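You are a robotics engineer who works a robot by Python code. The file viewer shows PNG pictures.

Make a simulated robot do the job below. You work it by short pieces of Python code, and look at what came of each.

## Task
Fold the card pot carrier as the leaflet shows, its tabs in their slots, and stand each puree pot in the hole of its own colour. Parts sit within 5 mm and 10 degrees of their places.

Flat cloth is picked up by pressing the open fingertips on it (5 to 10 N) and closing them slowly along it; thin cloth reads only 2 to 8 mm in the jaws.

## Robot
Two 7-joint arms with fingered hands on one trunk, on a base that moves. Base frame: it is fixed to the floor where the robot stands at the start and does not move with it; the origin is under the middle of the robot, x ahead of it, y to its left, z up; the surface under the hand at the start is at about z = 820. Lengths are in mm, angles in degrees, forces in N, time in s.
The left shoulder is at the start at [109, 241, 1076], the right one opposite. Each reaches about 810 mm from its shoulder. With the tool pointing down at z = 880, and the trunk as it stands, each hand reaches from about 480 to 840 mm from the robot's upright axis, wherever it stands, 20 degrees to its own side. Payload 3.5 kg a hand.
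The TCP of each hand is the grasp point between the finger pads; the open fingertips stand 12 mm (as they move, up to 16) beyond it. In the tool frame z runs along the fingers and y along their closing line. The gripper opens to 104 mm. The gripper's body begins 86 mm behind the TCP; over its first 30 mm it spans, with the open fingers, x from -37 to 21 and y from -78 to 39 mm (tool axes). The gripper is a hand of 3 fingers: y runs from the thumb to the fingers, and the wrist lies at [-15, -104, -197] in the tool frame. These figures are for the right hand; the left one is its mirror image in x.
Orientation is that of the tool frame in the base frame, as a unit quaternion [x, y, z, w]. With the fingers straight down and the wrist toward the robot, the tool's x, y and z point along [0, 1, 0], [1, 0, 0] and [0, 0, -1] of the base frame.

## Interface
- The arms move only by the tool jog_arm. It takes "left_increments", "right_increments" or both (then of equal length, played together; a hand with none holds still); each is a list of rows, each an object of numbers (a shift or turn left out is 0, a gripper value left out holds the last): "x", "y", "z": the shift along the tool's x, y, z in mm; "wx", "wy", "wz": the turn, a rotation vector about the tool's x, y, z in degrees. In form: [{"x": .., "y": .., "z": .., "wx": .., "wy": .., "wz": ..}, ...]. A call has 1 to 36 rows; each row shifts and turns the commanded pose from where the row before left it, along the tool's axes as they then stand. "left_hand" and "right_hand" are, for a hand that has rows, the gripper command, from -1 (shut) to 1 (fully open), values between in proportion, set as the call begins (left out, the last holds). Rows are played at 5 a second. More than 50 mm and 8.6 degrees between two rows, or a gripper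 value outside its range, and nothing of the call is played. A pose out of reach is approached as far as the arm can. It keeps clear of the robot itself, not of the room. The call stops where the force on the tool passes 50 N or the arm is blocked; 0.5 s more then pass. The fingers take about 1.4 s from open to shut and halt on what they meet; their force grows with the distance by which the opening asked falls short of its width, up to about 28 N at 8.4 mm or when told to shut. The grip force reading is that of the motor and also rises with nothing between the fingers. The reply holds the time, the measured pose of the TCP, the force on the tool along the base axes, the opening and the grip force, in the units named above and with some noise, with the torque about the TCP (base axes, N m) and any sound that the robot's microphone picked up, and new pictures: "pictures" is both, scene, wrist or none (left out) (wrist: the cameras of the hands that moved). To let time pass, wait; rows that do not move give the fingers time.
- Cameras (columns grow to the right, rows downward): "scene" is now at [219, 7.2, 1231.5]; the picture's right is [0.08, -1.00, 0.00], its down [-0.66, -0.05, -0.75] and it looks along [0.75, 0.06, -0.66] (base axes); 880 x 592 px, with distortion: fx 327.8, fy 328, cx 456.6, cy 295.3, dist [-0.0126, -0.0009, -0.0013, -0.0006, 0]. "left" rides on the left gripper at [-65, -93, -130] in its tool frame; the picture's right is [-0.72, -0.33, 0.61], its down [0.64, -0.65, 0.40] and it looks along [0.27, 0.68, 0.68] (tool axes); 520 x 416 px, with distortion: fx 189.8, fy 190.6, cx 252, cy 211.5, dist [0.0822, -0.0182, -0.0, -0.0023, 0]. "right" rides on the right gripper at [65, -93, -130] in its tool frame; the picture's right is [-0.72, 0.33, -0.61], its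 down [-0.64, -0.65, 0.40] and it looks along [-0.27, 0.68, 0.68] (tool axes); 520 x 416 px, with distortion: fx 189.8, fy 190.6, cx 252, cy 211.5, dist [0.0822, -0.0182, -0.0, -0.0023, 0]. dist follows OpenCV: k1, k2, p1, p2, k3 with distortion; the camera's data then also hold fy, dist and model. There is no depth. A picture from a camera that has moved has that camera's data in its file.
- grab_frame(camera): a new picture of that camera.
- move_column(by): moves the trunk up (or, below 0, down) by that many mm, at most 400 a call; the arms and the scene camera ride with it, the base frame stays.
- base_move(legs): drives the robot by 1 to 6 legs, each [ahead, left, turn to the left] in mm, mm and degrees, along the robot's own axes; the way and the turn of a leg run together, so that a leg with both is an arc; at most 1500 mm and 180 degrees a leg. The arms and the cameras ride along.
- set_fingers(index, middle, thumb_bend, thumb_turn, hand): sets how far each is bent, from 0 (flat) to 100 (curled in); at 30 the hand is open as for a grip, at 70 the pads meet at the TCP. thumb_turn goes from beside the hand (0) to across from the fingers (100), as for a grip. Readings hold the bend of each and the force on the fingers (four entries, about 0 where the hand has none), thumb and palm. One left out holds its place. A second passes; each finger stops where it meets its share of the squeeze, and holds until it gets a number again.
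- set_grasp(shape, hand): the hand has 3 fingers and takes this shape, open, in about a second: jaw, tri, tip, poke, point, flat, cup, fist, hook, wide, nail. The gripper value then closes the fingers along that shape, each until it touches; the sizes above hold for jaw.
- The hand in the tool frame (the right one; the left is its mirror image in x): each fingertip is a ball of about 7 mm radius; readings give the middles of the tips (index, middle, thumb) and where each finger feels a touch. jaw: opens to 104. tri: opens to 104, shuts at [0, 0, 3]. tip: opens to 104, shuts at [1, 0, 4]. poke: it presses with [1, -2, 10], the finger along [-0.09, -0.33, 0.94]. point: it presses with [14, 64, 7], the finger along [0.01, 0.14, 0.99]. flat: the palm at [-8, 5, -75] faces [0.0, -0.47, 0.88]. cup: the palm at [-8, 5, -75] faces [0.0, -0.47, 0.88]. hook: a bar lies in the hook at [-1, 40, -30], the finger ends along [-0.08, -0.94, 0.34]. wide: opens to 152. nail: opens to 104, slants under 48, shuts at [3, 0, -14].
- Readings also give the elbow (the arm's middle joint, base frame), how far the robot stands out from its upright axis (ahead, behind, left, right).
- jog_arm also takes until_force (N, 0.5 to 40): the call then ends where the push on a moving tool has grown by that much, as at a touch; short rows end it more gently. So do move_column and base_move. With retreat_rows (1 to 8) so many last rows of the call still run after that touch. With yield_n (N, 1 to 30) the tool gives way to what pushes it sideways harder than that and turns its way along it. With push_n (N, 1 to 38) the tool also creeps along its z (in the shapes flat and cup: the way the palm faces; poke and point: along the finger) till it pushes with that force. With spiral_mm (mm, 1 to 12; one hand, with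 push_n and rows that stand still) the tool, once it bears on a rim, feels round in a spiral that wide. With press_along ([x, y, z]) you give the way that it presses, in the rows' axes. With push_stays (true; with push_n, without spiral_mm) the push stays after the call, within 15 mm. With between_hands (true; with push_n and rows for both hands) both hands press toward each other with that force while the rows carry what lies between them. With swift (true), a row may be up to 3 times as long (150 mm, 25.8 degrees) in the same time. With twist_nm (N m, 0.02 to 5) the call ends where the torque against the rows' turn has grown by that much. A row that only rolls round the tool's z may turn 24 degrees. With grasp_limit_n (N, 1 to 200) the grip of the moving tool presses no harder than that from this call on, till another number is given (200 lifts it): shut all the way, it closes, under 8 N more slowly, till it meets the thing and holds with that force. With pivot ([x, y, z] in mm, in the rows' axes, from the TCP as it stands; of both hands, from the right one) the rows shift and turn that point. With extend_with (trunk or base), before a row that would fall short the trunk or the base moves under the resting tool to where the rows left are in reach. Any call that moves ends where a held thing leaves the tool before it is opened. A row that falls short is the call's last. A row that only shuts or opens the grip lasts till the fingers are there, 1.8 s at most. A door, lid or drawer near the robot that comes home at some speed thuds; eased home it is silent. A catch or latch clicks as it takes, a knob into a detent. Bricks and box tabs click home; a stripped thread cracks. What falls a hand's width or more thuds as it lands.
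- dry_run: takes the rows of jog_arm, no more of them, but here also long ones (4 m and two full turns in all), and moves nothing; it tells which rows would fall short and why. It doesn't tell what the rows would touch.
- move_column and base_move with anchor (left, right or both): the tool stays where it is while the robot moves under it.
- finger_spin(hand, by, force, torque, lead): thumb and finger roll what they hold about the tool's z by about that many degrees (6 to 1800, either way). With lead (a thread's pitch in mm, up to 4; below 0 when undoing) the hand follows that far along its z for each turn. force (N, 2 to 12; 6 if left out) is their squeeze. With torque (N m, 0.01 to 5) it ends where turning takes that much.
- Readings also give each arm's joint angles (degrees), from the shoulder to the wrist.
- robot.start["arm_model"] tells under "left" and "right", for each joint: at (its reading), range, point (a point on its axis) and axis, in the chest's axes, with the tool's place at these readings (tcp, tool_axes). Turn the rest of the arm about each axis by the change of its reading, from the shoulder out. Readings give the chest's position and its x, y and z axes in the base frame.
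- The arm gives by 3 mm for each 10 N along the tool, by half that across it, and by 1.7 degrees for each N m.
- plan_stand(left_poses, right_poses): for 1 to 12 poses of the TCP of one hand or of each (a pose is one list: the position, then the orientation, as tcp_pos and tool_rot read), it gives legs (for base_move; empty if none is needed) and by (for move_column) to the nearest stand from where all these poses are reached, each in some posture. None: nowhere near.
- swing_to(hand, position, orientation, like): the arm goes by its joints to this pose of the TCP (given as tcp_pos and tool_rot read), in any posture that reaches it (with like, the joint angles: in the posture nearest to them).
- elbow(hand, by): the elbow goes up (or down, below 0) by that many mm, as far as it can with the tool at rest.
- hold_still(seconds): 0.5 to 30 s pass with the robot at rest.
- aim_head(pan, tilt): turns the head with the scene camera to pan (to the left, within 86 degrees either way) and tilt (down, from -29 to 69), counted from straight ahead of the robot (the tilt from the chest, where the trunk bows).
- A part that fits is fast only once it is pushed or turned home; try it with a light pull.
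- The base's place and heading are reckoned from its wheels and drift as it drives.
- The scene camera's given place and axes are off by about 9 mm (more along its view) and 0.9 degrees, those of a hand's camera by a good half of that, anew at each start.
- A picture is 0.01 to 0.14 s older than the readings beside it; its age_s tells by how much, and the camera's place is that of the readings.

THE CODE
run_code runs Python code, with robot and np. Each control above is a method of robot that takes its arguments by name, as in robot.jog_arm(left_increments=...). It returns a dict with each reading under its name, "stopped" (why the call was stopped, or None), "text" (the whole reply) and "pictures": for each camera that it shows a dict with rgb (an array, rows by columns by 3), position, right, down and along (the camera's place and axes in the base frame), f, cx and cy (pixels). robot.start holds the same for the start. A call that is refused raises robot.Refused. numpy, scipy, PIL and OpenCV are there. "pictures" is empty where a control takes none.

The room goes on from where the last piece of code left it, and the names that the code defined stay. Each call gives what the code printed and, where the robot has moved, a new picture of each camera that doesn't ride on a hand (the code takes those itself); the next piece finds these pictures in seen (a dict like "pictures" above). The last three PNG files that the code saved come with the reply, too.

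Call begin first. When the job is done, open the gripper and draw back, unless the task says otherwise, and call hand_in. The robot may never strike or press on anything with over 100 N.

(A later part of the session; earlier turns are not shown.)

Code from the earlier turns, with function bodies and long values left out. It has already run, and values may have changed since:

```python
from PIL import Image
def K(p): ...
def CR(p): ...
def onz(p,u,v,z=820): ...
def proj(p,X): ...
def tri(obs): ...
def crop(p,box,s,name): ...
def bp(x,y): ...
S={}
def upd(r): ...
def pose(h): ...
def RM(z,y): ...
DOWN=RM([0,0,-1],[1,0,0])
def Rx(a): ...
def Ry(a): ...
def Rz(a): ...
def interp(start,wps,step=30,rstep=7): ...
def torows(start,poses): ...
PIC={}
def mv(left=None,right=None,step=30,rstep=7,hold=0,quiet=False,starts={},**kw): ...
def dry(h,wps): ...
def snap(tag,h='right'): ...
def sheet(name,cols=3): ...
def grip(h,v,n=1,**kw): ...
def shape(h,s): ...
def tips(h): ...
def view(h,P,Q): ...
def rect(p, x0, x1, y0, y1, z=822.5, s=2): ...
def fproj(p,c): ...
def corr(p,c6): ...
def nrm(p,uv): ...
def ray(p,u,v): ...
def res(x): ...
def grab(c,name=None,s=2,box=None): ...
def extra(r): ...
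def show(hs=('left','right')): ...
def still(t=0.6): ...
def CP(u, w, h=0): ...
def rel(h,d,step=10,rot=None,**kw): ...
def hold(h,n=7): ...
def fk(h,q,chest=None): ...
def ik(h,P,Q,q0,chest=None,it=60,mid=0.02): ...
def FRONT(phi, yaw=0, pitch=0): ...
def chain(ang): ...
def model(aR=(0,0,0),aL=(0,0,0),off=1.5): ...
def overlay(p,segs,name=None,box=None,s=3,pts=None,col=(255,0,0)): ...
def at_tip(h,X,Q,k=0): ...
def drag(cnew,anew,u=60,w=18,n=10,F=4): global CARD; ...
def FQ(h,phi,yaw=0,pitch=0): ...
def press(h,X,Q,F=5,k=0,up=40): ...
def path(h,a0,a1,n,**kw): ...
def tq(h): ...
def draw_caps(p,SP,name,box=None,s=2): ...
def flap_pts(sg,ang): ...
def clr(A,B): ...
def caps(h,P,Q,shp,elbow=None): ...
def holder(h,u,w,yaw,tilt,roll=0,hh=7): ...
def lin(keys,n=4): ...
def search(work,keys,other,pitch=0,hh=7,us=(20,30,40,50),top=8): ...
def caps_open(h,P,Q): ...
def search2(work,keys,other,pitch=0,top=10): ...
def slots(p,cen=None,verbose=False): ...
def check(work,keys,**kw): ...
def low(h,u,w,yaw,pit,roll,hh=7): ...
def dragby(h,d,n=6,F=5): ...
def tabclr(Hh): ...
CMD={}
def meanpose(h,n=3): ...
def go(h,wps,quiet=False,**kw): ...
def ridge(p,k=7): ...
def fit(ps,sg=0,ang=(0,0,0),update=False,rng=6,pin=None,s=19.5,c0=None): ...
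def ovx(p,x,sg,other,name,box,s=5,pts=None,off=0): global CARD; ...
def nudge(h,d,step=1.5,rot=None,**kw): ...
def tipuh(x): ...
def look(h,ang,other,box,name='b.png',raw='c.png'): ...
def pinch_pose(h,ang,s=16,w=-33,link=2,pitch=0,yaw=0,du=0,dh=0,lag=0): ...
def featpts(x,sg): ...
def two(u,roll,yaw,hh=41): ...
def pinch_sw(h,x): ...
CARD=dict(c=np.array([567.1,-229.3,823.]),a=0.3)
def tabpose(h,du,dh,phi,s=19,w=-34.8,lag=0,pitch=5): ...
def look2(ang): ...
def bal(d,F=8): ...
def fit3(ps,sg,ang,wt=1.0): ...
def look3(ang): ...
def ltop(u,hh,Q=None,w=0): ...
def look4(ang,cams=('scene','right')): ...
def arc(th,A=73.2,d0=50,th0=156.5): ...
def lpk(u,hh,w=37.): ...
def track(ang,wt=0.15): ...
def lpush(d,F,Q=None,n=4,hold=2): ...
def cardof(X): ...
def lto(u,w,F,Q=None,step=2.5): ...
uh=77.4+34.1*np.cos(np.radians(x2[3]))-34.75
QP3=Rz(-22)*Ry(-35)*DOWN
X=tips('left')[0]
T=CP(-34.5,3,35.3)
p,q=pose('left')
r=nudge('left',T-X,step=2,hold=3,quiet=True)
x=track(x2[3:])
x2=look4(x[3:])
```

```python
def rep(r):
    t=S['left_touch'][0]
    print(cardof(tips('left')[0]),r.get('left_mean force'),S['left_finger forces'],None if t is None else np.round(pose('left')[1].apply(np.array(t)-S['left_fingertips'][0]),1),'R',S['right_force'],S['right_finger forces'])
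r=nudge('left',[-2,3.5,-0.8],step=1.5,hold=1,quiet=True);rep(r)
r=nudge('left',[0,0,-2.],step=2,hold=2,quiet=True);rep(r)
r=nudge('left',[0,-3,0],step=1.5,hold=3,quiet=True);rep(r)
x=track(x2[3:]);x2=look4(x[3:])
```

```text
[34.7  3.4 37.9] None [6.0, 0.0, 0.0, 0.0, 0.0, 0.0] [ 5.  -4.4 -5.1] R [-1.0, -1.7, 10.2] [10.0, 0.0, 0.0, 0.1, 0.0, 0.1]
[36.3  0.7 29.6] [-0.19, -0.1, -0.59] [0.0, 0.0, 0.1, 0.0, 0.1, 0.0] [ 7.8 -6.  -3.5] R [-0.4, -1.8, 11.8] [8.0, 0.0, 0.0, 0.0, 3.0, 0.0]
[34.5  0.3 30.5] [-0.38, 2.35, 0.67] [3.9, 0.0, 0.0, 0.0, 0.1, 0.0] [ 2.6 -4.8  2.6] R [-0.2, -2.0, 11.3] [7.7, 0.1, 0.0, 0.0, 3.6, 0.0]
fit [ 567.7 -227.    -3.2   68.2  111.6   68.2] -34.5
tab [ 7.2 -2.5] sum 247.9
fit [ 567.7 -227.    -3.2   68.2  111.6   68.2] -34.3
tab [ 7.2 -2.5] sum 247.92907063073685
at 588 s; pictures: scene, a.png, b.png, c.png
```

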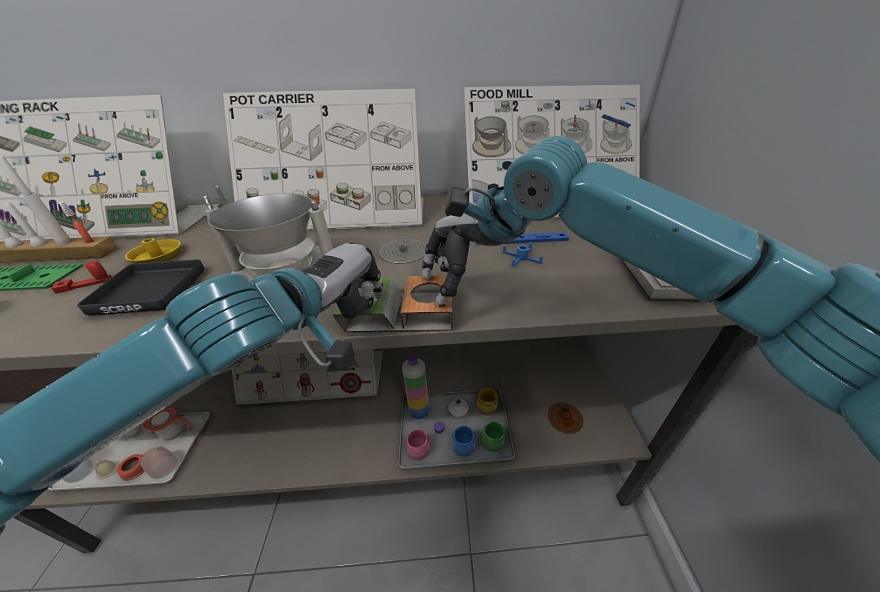

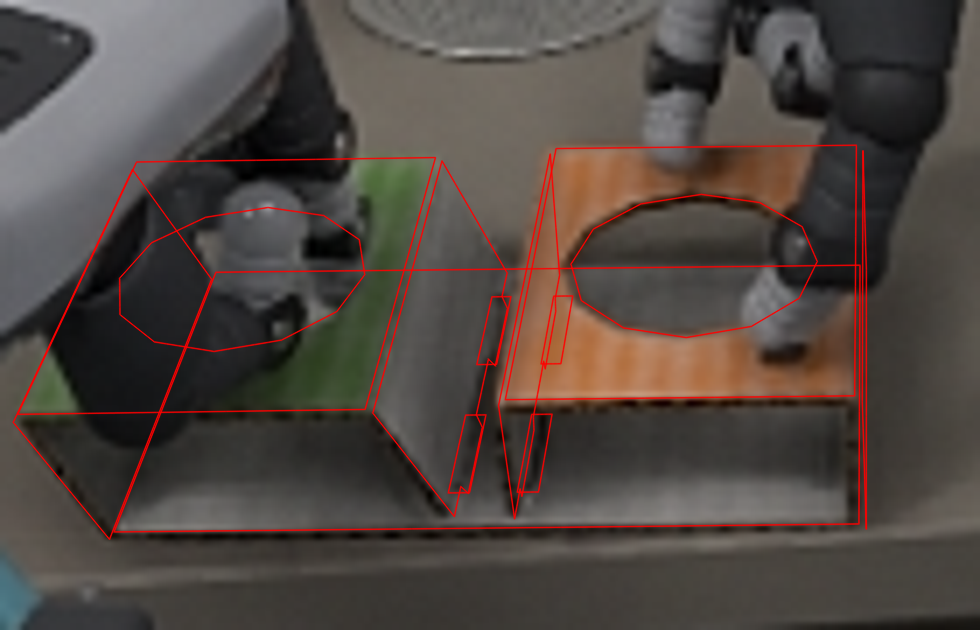

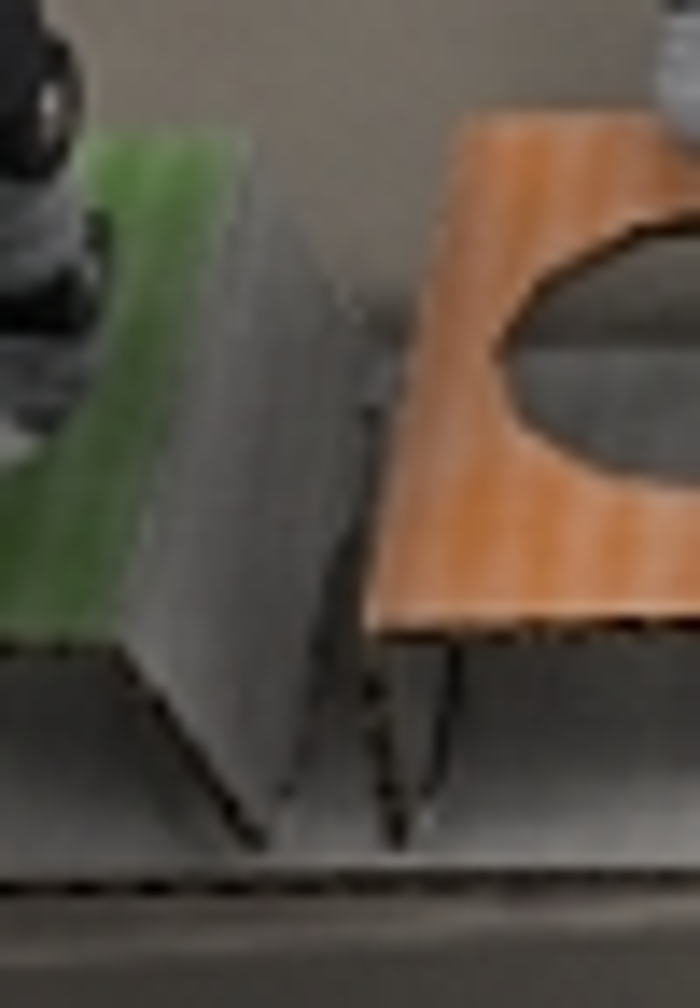

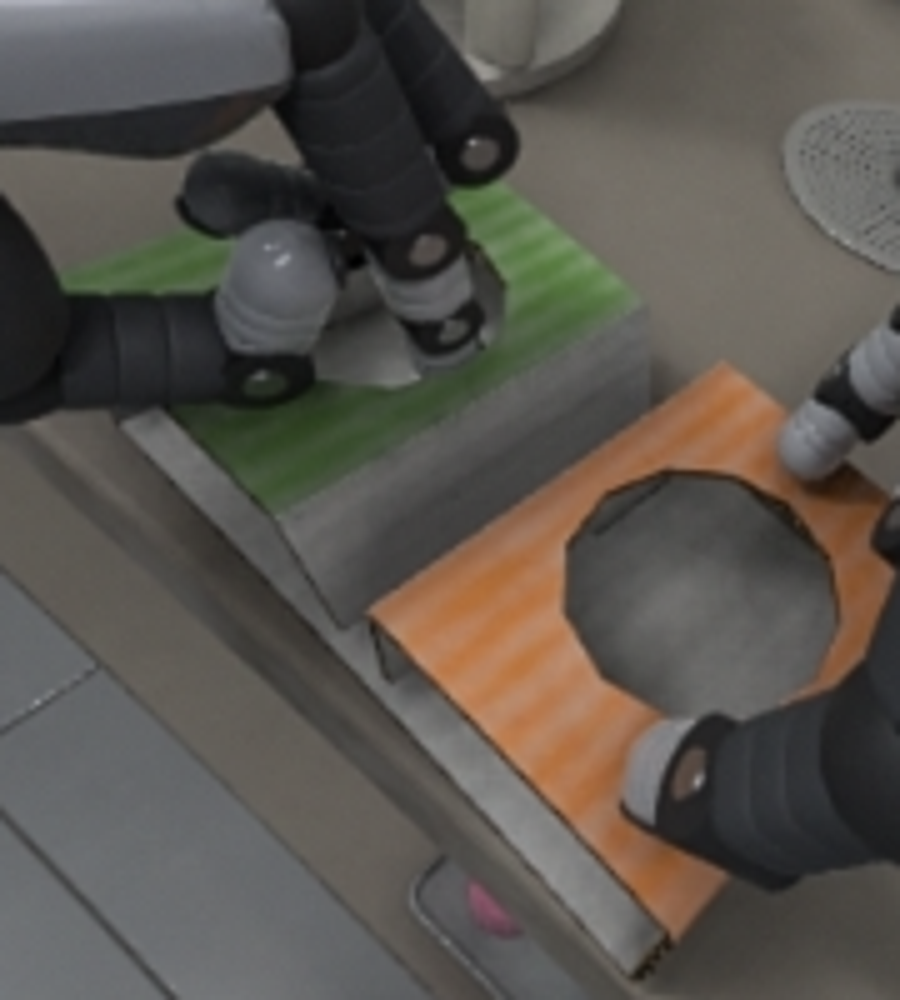

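```python
x=x2
for i in range(3):
    r=nudge('left',[0,-3,0.3],step=1.0,hold=3,quiet=True);rep(r)
    x=track(x[3:]+[3,-3,3])
    if r.get('left_mean force')[1]>8: break
x2=look4(x[3:])
```

```text
[33.   1.5 30.4] [-0.41, 5.3, 0.08] [3.4, 0.1, 0.0, 0.1, 0.0, 0.0] [ 4.9 -5.5  2.6] R [-0.4, -1.4, 9.7] [5.1, 0.0, 0.1, 0.0, 5.2, 0.0]
fit [ 568.7 -228.4   -4.3   70.4  109.5   70.6] -34.6
tab [ 7.5 -2.8] sum 250.5
[ 29.3 -13.5  28.6] [1.41, 3.57, 0.49] [1.9, 0.1, 0.0, 0.0, 0.0, 0.0] [-0.6 -4.5  2.6] R [-1.5, -2.0, 10.3] [10.2, 0.1, 0.0, 0.1, 0.0, 0.0]
fit [ 565.4 -231.8   -0.7   68.2  112.    65.9] -24.9
tab [ 6.1 -2.5] sum 246.0
[32.5 -2.5 30.2] [-0.4, 5.29, -0.56] [4.3, 0.0, 0.1, 0.0, 0.0, 0.0] [ 2.3 -5.5  0.6] R [0.2, -3.7, 11.3] [8.1, 0.0, 0.1, 0.0, 3.6, 0.0]
fit [ 565.6 -233.3    0.1   69.   110.4   69.9] -36.1
tab [ 7.5 -2.1] sum 249.2
fit [ 565.7 -233.3    0.1   68.8  110.4   70. ] -36.5
tab [ 7.6 -2. ] sum 249.17749254361075
at 594 s; pictures: scene, a.png, b.png, c.png
```

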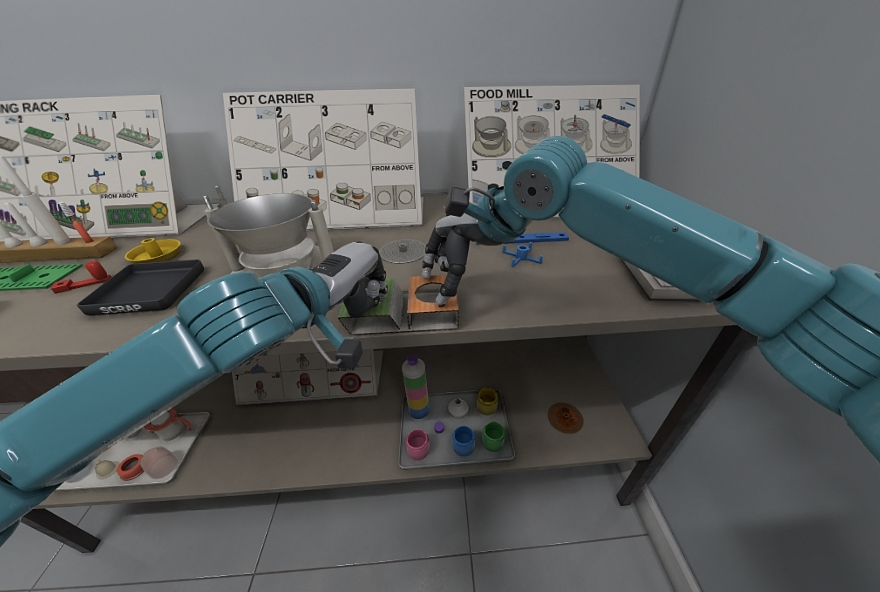

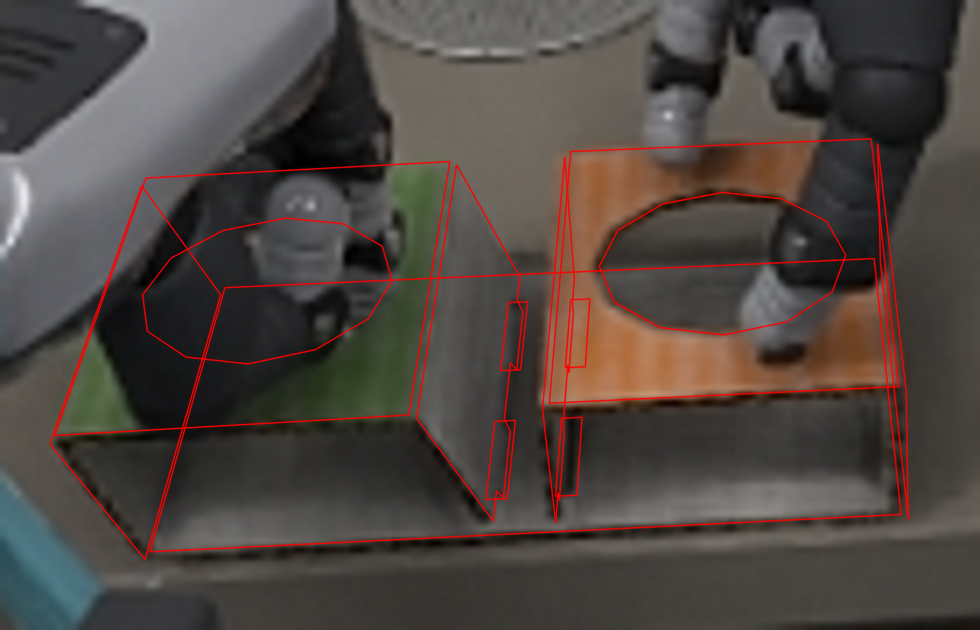

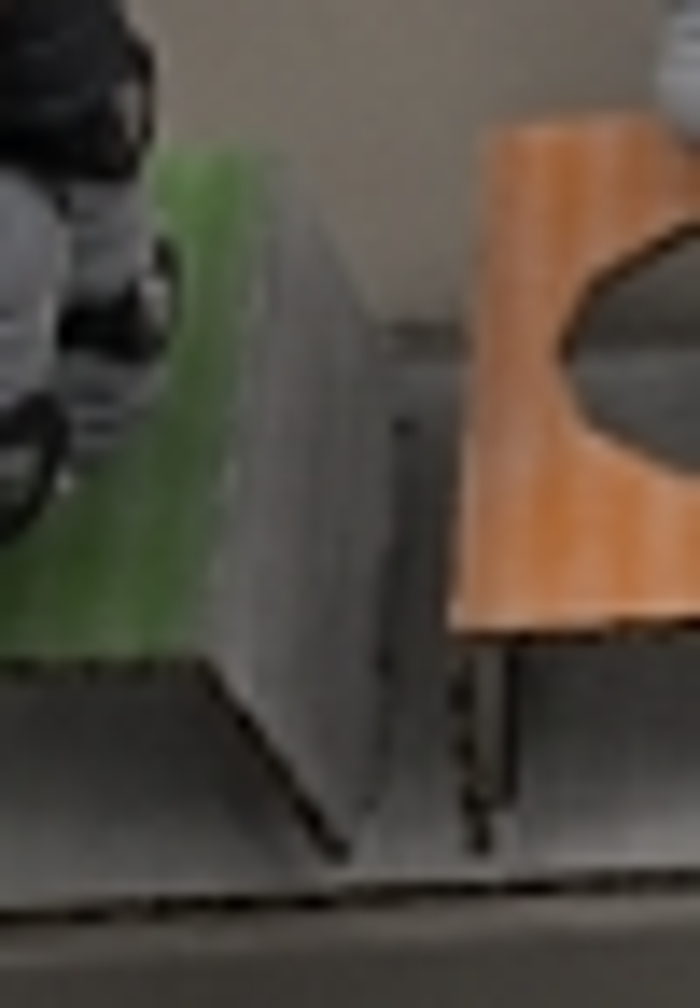

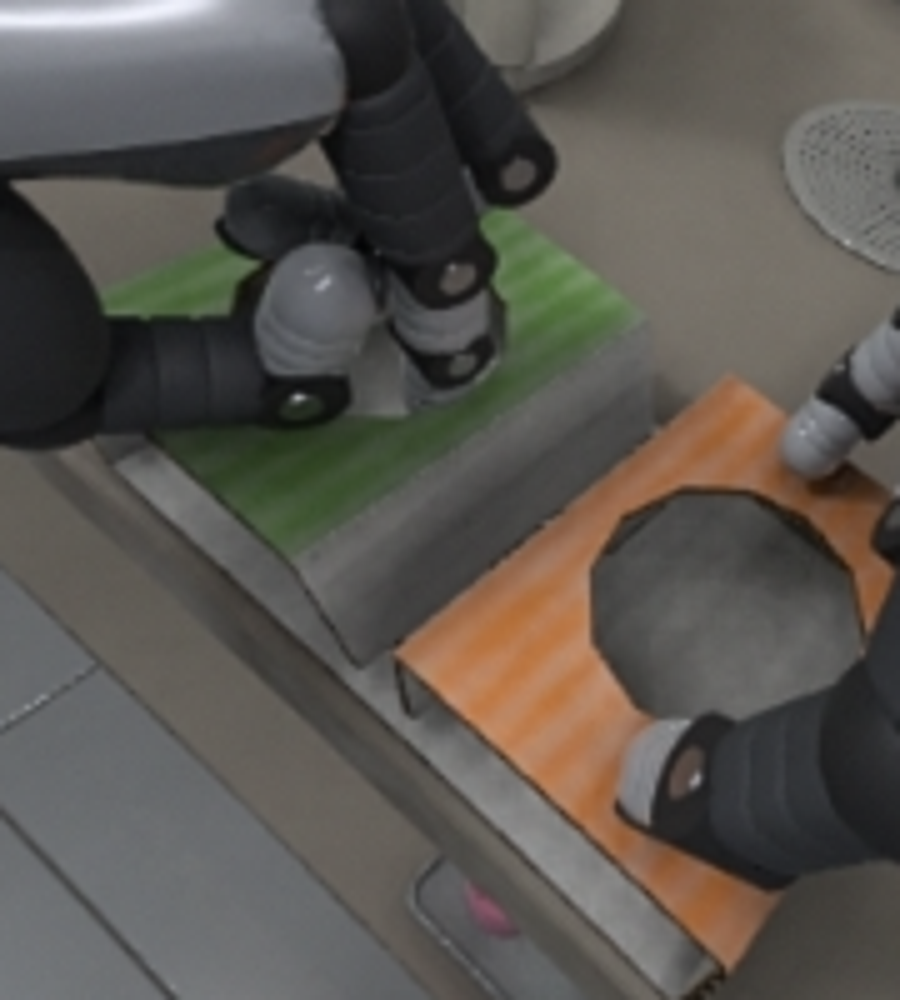

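```python
bal(-0.3,19)
x=x2
for i in range(3):
    r=nudge('left',[0,-2,0.0],step=1.0,hold=3,quiet=True);rep(r)
    x=track(x[3:]+[1,-1,1])
    if r.get('left_mean force')[1]>8.5: break
x2=look4(x[3:])
```

```text
[7.5, 0.1, 0.0, 0.1, 11.6, 0.0] [1.8, -3.4, 19.2]
[33.7 -3.8 29.7] [0.84, 8.42, -0.99] [7.7, 0.0, 0.1, 0.0, 0.0, 0.0] [ 3.9 -4.2  0.4] R [2.1, -3.9, 19.6] [8.3, 0.0, 0.0, 0.1, 11.1, 0.0]
fit [ 565.2 -234.2    0.1   69.5  109.7   71.7] -35.8
tab [ 8.2 -2.2] sum 250.9
[32.5 -4.5 28.6] [0.87, 8.52, -0.81] [8.7, 0.0, 0.0, 0.1, 0.0, 0.1] [ 2.9 -4.8  1.6] R [0.0, -5.9, 19.8] [9.7, 0.0, 0.1, 0.1, 9.3, 0.0]
fit [ 564.7 -234.9    0.2   68.5  110.9   69. ] -35.5
tab [ 7.3 -2.1] sum 248.4
fit [ 564.7 -235.     0.3   68.4  111.    68.9] -35.5
tab [ 7.3 -2.1] sum 248.27142143370133
at 598 s; pictures: scene, a.png, b.png, c.png
```

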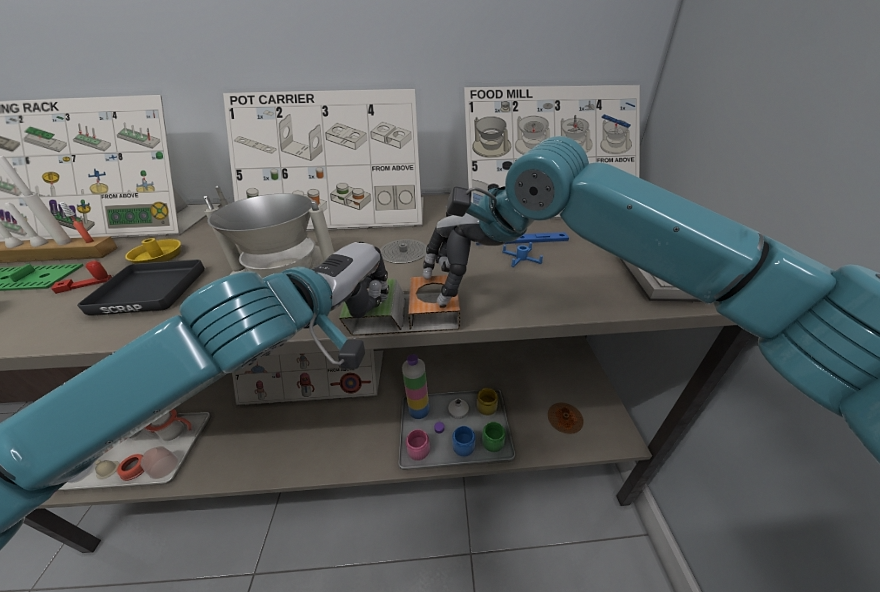

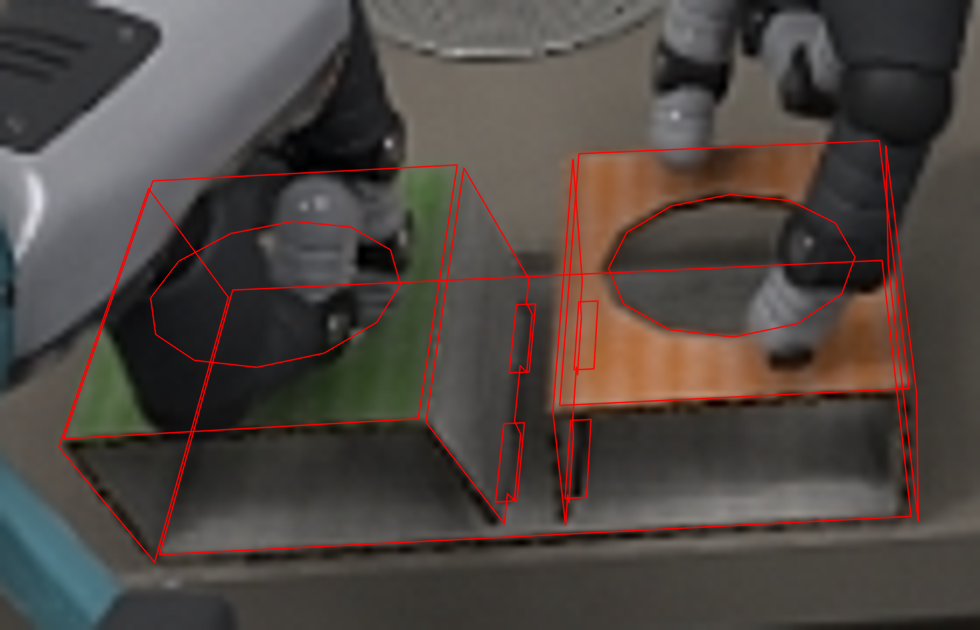

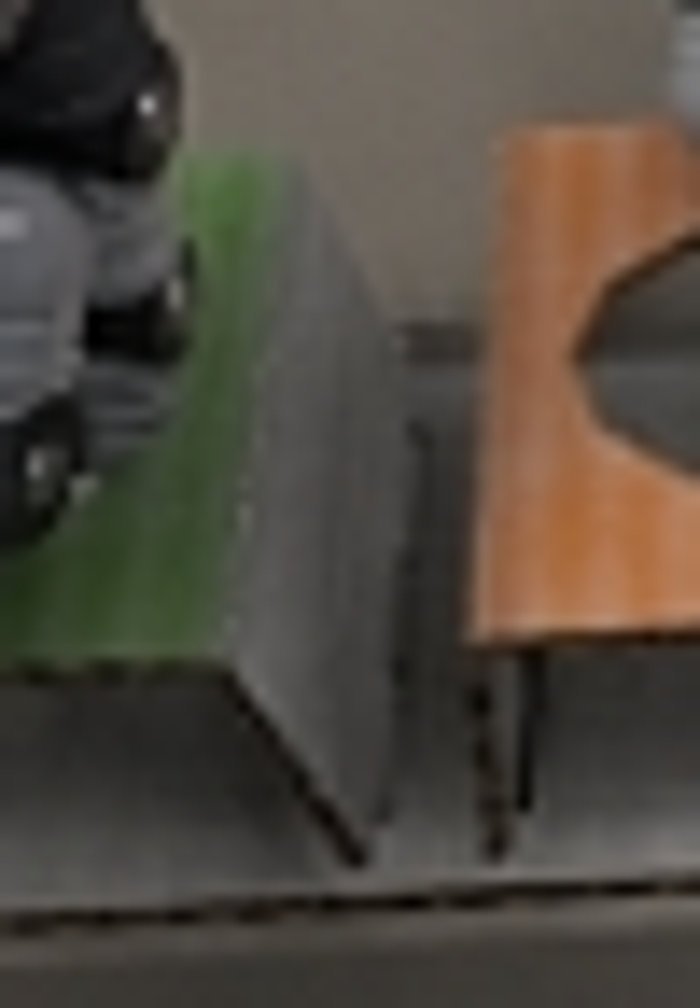

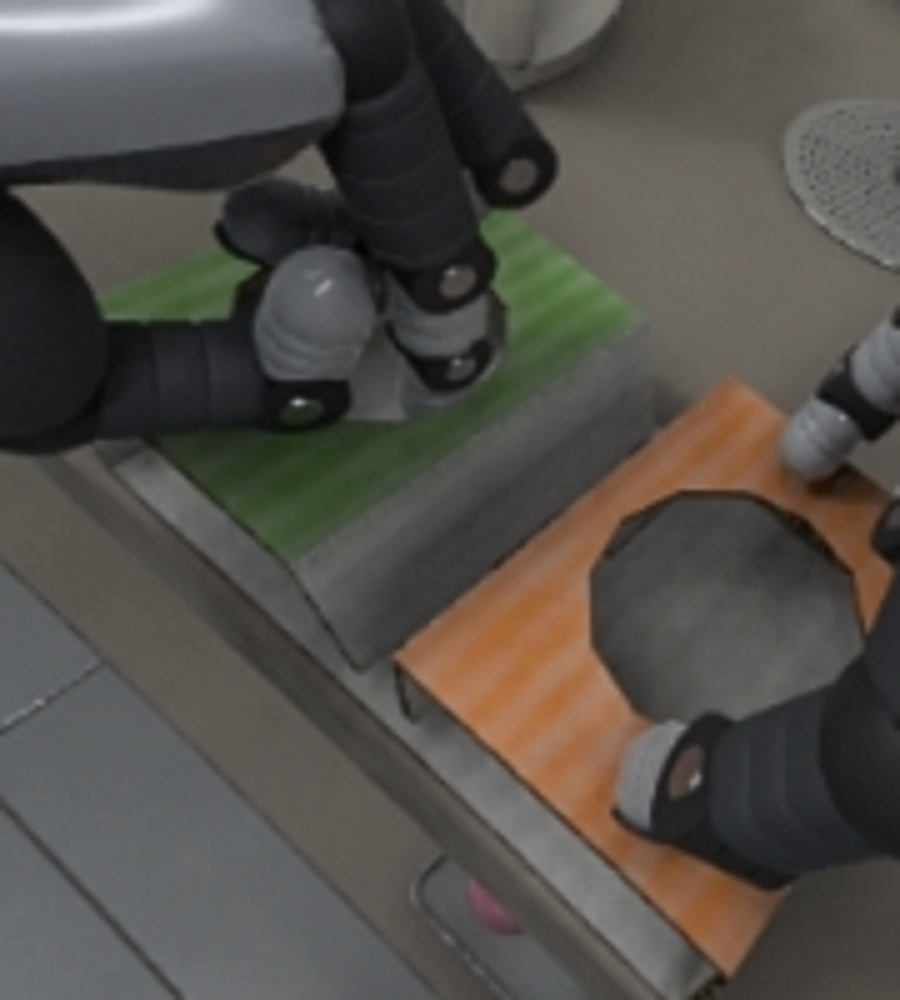

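```python
r=nudge('left',[0,7,0.0],step=2,hold=1,quiet=True);rep(r)
bal(0,8)
r=nudge('left',[0,8,0.0],step=4,hold=1,quiet=True);rep(r)
r=nudge('left',[0,25,55.0],step=8,hold=1,quiet=True);rep(r)
x=x2;ims=[]
for i in range(8):
    x=track(x[3:]);print(S['time_s']);ims.append(np.array(Image.fromarray(PIC['scene']['rgb']).crop((335,260,425,340)).resize((360,320),Image.BICUBIC)))
    r=upd(robot.hold_still(seconds=2.5));extra(r)
Image.fromarray(np.vstack([np.hstack(ims[:4]),np.hstack(ims[4:])])).save('a.png')
```

```text
[34.3  2.4 32.3] None [1.3, 0.0, 0.0, 0.0, 0.0, 0.0] [ 3.5 -5.1  0.2] R [-0.1, -5.1, 18.8] [5.2, 0.0, 0.1, 0.0, 13.4, 0.0]
[7.1, 0.0, 0.0, 0.1, 0.7, 0.0] [-1.5, -2.9, 7.4]
[43.7  5.4 30.5] None [0.0, 0.0, 0.0, 0.0, 0.0, 0.0] [ 2.7 -6.  -2.3] R [0.7, -0.9, 8.3] [4.3, 0.1, 0.0, 0.0, 4.0, 0.1]
[68.2  5.8 86.8] None [0.0, 0.0, 0.1, 0.1, 0.0, 0.1] [ 2.7 -6.  -2.3] R [0.6, -2.0, 6.7] [6.9, 0.1, 0.0, 0.0, 0.1, 0.0]
fit [ 565.3 -234.5    0.1   68.9  110.6   69.6] -35.3
tab [ 7.5 -2.2] sum 249.0
604.8
fit [ 564.9 -234.6    0.1   69.   111.1   67.2] -36.2
tab [ 6.4 -2.7] sum 247.4
607.3
fit [ 564.8 -234.4    0.1   69.1  111.    67.4] -36.2
tab [ 6.4 -2.7] sum 247.5
609.8
fit [ 564.9 -234.4    0.1   69.1  110.9   67.8] -35.3
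tab [ 6.6 -2.6] sum 247.8
612.3
fit [ 564.9 -234.4    0.    69.1  110.9   67.7] -35.7
tab [ 6.5 -2.5] sum 247.6
614.8
fit [ 564.8 -234.6    0.    68.8  111.1   67.2] -35.2
tab [ 6.4 -2.5] sum 247.1
617.3
fit [ 564.8 -234.3   -0.    69.2  110.8   67.9] -35.7
tab [ 6.6 -2.6] sum 247.9
619.8
fit [ 564.6 -234.6   -0.    69.2  110.9   67.3] -36.4
tab [ 6.3 -2.6] sum 247.4
622.3
at 625 s; pictures: scene, a.png
```

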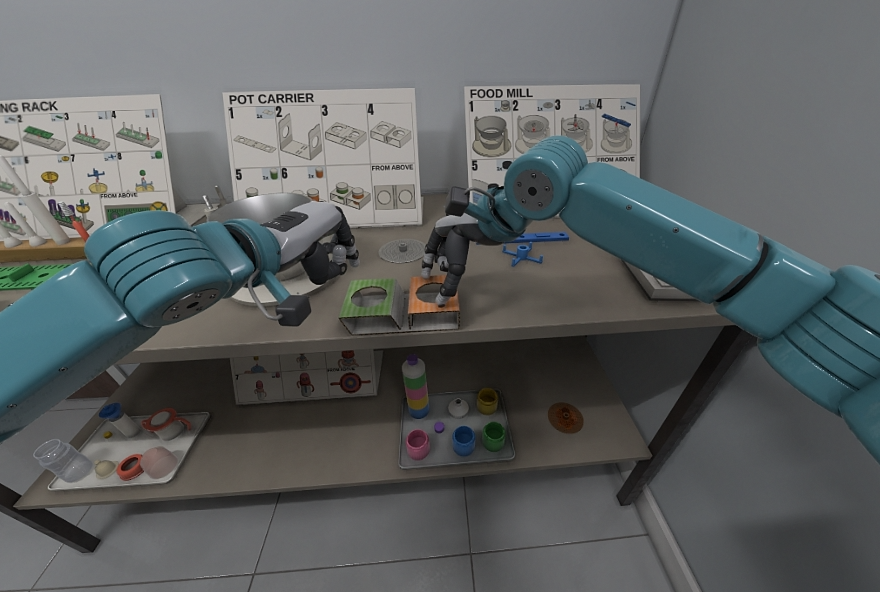

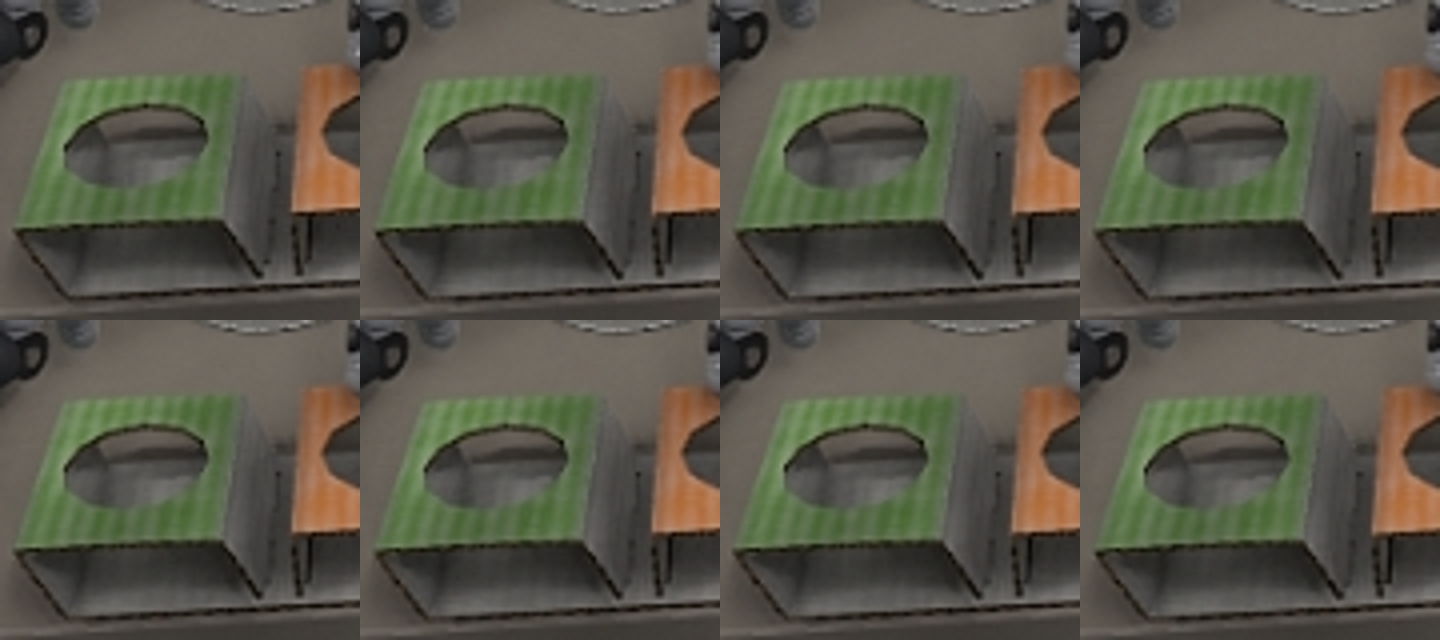

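```python
CMD.clear();print(tips('right'),CARD)
rel('right',[0,0,10],step=4,hold=1,quiet=True)
P,Q=two(27,25,15,hh=52);Q=Rz(10)*Rx(25)*DOWN;P=CP(26,0,52)-Q.apply(np.array(S['right_fingertips'])[[0,2]].mean(0))
mv(right=[(P,Q)],step=6,hold=2);print(tips('right'))
rel('right',[0,0,-12],step=1.5,until_force=2.5,quiet=True);bal(0,8)
print([cardof(t) for t in tips('right')[[0,2]]])
QF=FQ('left',180,8,14)
wp=[(np.array([540,-165,935.]),Rz(-12)*Rx(-22)*DOWN),(np.array([492,-150,920.]),FQ('left',125,10)),(np.array([488,-170,890.]),FQ('left',170,10,10)),(np.array([495,-196,856.]),QF)]
r=dry('left',wp+[(np.array([528,-200,854.]),QF),(np.array([528,-196,880.]),FQ('left',160,8,14))])
CRt=caps('right',*pose('right'),'tip',S['right_elbow'])
for P,Q in interp(pose('left'),wp+[(np.array([528,-200,854.]),QF)],30,20):
    C=caps('left',P,Q,'tip');on=C[C[:,0]+C[:,3]>515]
    print(np.round(P),'RH',clr(C,CRt),'minz on table',np.round((on[:,2]-on[:,3]).min()) if len(on) else None,'mill',np.round((np.hypot(C[:,0]-690,C[:,1])-C[:,3]-105).min()))
```

```text
[[ 599.9 -264.8  867. ]
 [ 570.4 -305.   909.5]
 [ 530.1 -286.8  867.4]] {'c': array([ 564.6, -234.6,  823. ]), 'a': -0.03711309115936254}
right p [ 564.9 -261.3  878.9] z [-0.07, 0.42, -0.91] y [0.98, 0.17, 0.0] F [0.0, -0.3, 0.6] w 59.5 ff [0.1, 0.1, 0.1, 0.1, 0.1, 0.1] q [106, 21, -71, 82, 68, -66, 60] elb [321, -592, 978]
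[[ 601.  -252.7  875.3]
 [ 565.6 -289.6  918.3]
 [ 526.7 -266.2  875.8]]
[0.0, 0.0, 0.0, 0.0, 9.0, 0.0] [0.9, -0.7, 10.1]
[array([-18.7,  37.6,  42.4]), array([-31.4, -34.6,  42.6])]
every row is in reach
left fingertips at the last pose, as now bent (base frame): [[531.0, -193.0, 879.0], [483.0, -213.0, 879.0], [487.0, -198.0, 874.0]]
[ 559. -165.  919.] RH 78 minz on table 906.0 mill 68.0
[ 550. -165.  927.] RH 76 minz on table 915.0 mill 59.0
[ 540. -165.  935.] RH 86 minz on table 924.0 mill 51.0
[ 534. -163.  933.] RH 80 minz on table 922.0 mill 74.0
[ 528. -161.  931.] RH 66 minz on table 919.0 mill 100.0
[ 522. -159.  929.] RH 43 minz on table 918.0 mill 118.0
[ 516. -158.  928.] RH 33 minz on table 917.0 mill 119.0
[ 510. -156.  926.] RH 36 minz on table 914.0 mill 121.0
[ 504. -154.  924.] RH 47 minz on table 912.0 mill 123.0
[ 498. -152.  922.] RH 70 minz on table None mill 126.0
[ 492. -150.  920.] RH 99 minz on table None mill 129.0
[ 491. -157.  910.] RH 103 minz on table None mill 135.0
[ 489. -163.  900.] RH 101 minz on table None mill 142.0
[ 488. -170.  890.] RH 100 minz on table None mill 148.0
[ 492. -183.  873.] RH 86 minz on table None mill 153.0
[ 495. -196.  856.] RH 75 minz on table None mill 159.0
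[ 512. -198.  855.] RH 63 minz on table 835.0 mill 149.0
[ 528. -200.  854.] RH 53 minz on table 806.0 mill 140.0
at 630 s; pictures: scene
```

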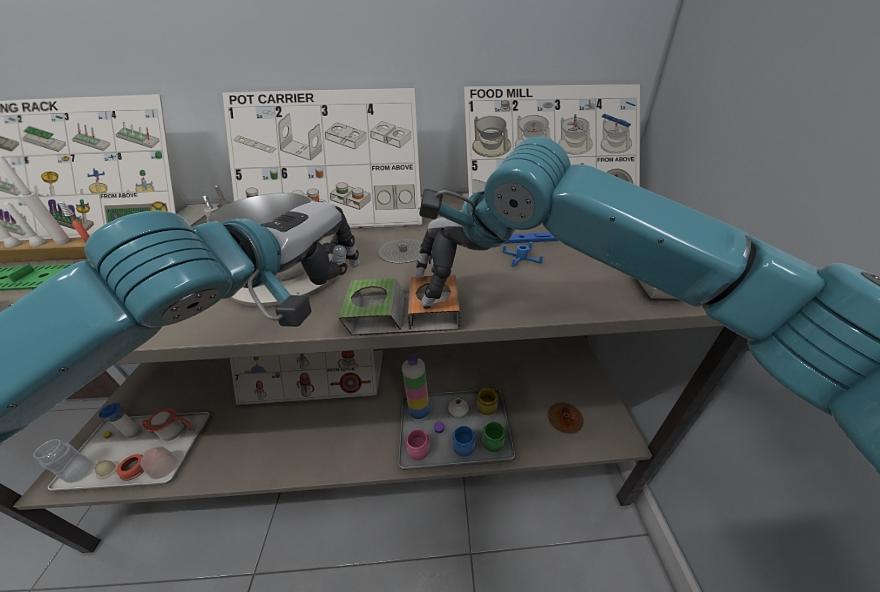

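```python
bal(0.8,8)
def WQ(phi,yaw=0,pitch=0): return Rz(yaw)*Ry(pitch)*Rx(phi)*RM([1,0,0],[0,0,1])
QF=WQ(180,-8,15)
wp=[(np.array([535,-150,940.]),Rz(-12)*Rx(-22)*DOWN),(np.array([492,-140,925.]),FQ('left',125,10)),(np.array([488,-170,890.]),WQ(170,-8,12)),(np.array([498,-196,856.]),QF)]
r=dry('left',wp+[(np.array([528,-200,854.]),QF),(np.array([528,-196,880.]),WQ(160,-8,15))])
CRt=caps('right',*pose('right'),'tip',S['right_elbow']);ok=True
for P,Q in interp(pose('left'),wp+[(np.array([528,-200,854.]),QF)],30,20):
    C=caps('left',P,Q,'tip');dt=(np.hypot(np.maximum(515-C[:,0],0),np.maximum(C[:,2]-823,0))-C[:,3]).min();c=clr(C,CRt);ok&=(c>30 and dt>5)
    print(np.round(P),'RH',c,'table',round(dt),'mill',np.round((np.hypot(C[:,0]-690,C[:,1])-C[:,3]-105).min()))
if ok and 'every row' in r['text']:
    mv(left=wp[:3],step=25,rstep=7,hold=1);shape('left','tip');grip('left',15/52-1,5,grasp_limit_n=10)
    CMD.clear();go('left',wp[3:],step=10,hold=3);print(tips('left'),S['left_fingertips'])
    x2=track(x2[3:]);x2=look4(x2[3:]);grab('left','b.png',2)
```

```text
[4.5, 0.0, 0.1, 0.0, 2.6, 0.0] [0.1, 0.4, 7.4]
every row is in reach
left fingertips at the last pose, as now bent (base frame): [[531.0, -195.0, 878.0], [484.0, -197.0, 899.0], [490.0, -184.0, 892.0]]
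[ 558. -160.  921.] RH 85 table 85 mill 65.0
[ 546. -155.  931.] RH 89 table 95 mill 54.0
[ 535. -150.  940.] RH 104 table 106 mill 43.0
[ 530. -149.  938.] RH 97 table 104 mill 66.0
[ 524. -148.  936.] RH 76 table 101 mill 93.0
[ 519. -146.  934.] RH 54 table 100 mill 111.0
[ 514. -145.  932.] RH 44 table 99 mill 113.0
[ 508. -144.  931.] RH 47 table 96 mill 115.0
[ 503. -142.  929.] RH 55 table 94 mill 117.0
[ 497. -141.  927.] RH 76 table 92 mill 120.0
[ 492. -140.  925.] RH 104 table 91 mill 124.0
[ 491. -150.  913.] RH 114 table 78 mill 131.0
[ 489. -160.  902.] RH 109 table 67 mill 139.0
[ 488. -170.  890.] RH 101 table 57 mill 147.0
[ 493. -183.  873.] RH 86 table 39 mill 153.0
[ 498. -196.  856.] RH 71 table 22 mill 159.0
[ 513. -198.  855.] RH 60 table 16 mill 150.0
[ 528. -200.  854.] RH 52 table 11 mill 142.0
left p [ 487.9 -169.9  889.3] z [0.97, -0.13, -0.21] y [-0.22, -0.14, -0.96] F [-0.7, -0.5, -0.5] w 0.0 ff [0.0, 0.0, 0.0, 0.0, 0.1, 0.0] q [119, 38, -90, 126, 58, -77, -90] elb [283, 135, 1026]
left p [ 497.3 -197.6  857.4] z [0.96, -0.14, -0.26] y [-0.26, 0.04, -0.97] F [0.6, -0.3, -0.1] w 14.0 ff [0.0, 0.0, 0.0, 0.0, 0.0, 0.0] q [119, 29, -95, 119, 58, -82, -94] elb [302, 91, 1027]
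   err [-0.7 -1.6  1.4]
[[ 497.  -196.   842. ]
 [ 451.2 -200.7  872.6]
 [ 503.3 -198.8  870.9]] [[-1.5, 15.0, 3.5], [9.7, -2.9, -47.6], [0.3, -14.6, 2.4]]
fit [ 564.7 -234.9   -0.    69.4  110.4   68.4] -31.3
tab [ 6.7 -2.4] sum 248.2
fit [ 564.7 -235.    -0.    69.3  110.4   68.4] -31.2
tab [ 6.7 -2.3] sum 248.1258082428571
at 648 s; pictures: scene, a.png, c.png, b.png
```

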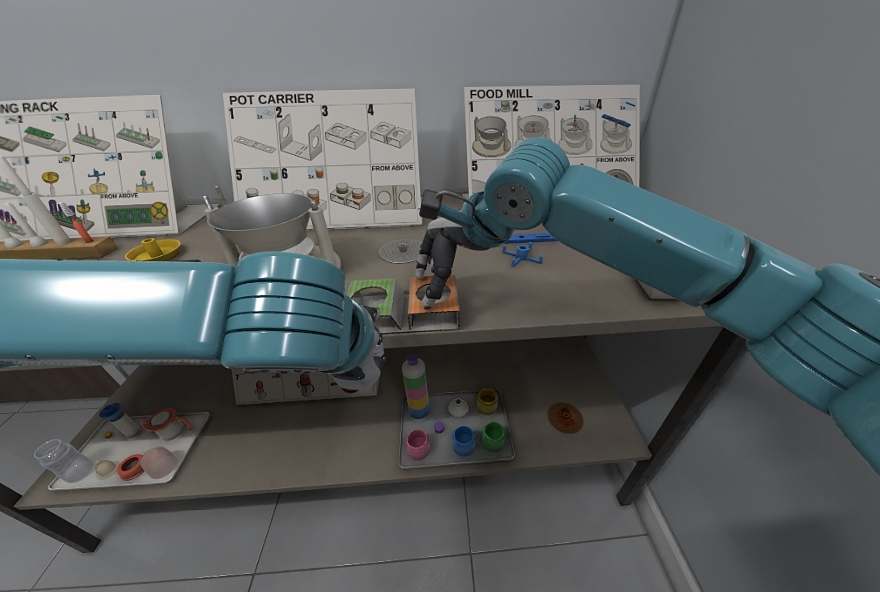

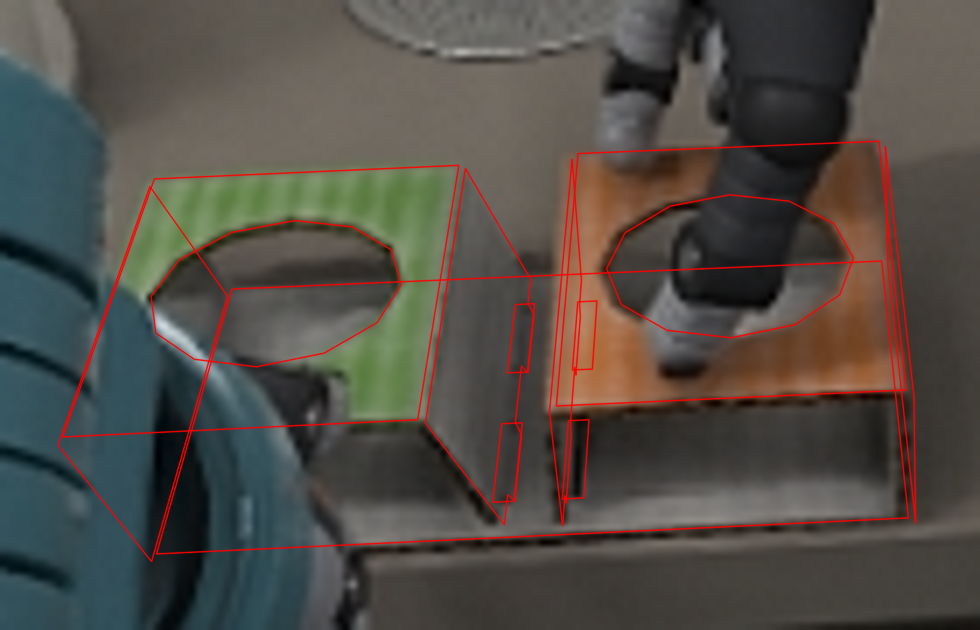

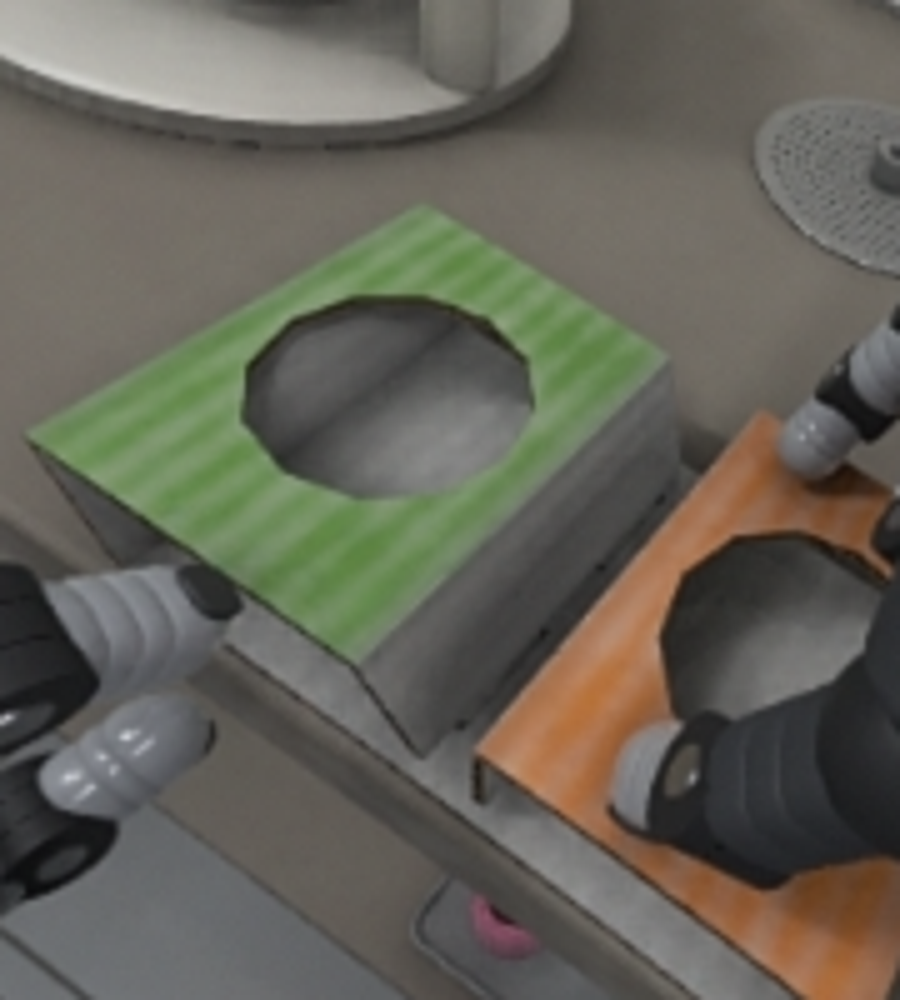

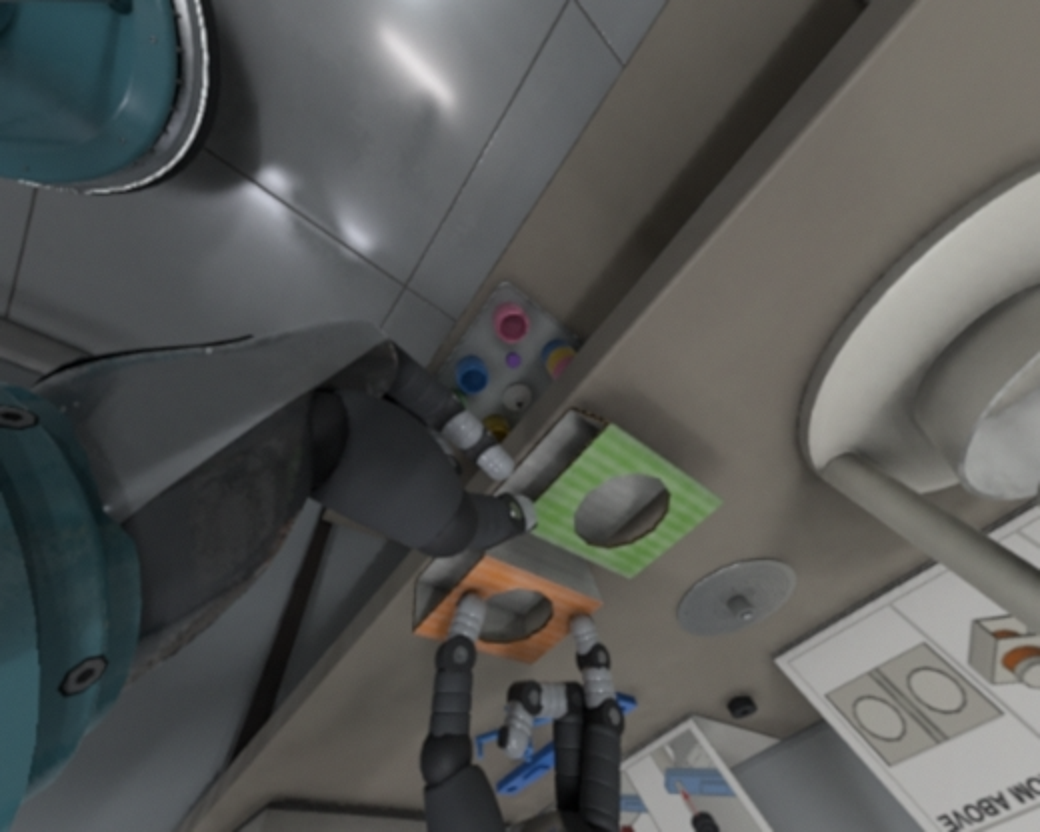

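```python
r=nudge('left',[10,-3.5,-2.5],step=4,hold=2,quiet=True);print(tips('left'))
r=nudge('left',[21,-1,0],step=2.5,hold=2,until_force=3);print(tips('left'))
if not r['stopped']:
    r=nudge('left',[0,0,0.01],hold=6,left_hand=-1.,grasp_limit_n=12);print(tips('left'),r.get('left_mean force'))
x2=look4(x2[3:]);grab('left','b.png',5,(200,170,380,330))
```

```text
[[ 505.8 -198.7  839.8]
 [ 460.  -203.4  870.4]
 [ 512.1 -201.5  868.7]]
left p [ 527.5 -200.6  854.5] z [0.96, -0.14, -0.26] y [-0.26, 0.04, -0.97] F [-0.2, -1.0, -0.1] w 14.0 ff [0.1, 0.0, 0.1, 0.1, 0.1, 0.0] q [118, 27, -95, 112, 58, -78, -99] elb [308, 80, 1020]
   err [-1.5 -0.1  1. ]
[[ 527.2 -199.   839.1]
 [ 481.3 -203.6  869.6]
 [ 533.5 -201.8  868. ]]
left p [ 528.  -200.8  854.3] z [0.96, -0.14, -0.26] y [-0.26, 0.04, -0.97] F [0.7, -1.6, -0.1] w 0.0 ff [11.3, 0.0, 0.0, 0.0, 10.5, 0.0] q [118, 27, -95, 112, 58, -78, -99] elb [308, 80, 1020]
   err [-1.  -0.3  0.8]
[[ 532.5 -197.2  848.2]
 [ 472.4 -201.7  872.5]
 [ 532.  -198.9  860.4]] [0.08, -0.77, -0.06]
fit [ 564.7 -234.3   -0.3   73.2  110.9   67.9] -27.2
tab [ 6.9 -7.6] sum 251.9375701550715
at 655 s; pictures: scene, a.png, c.png, b.png
```

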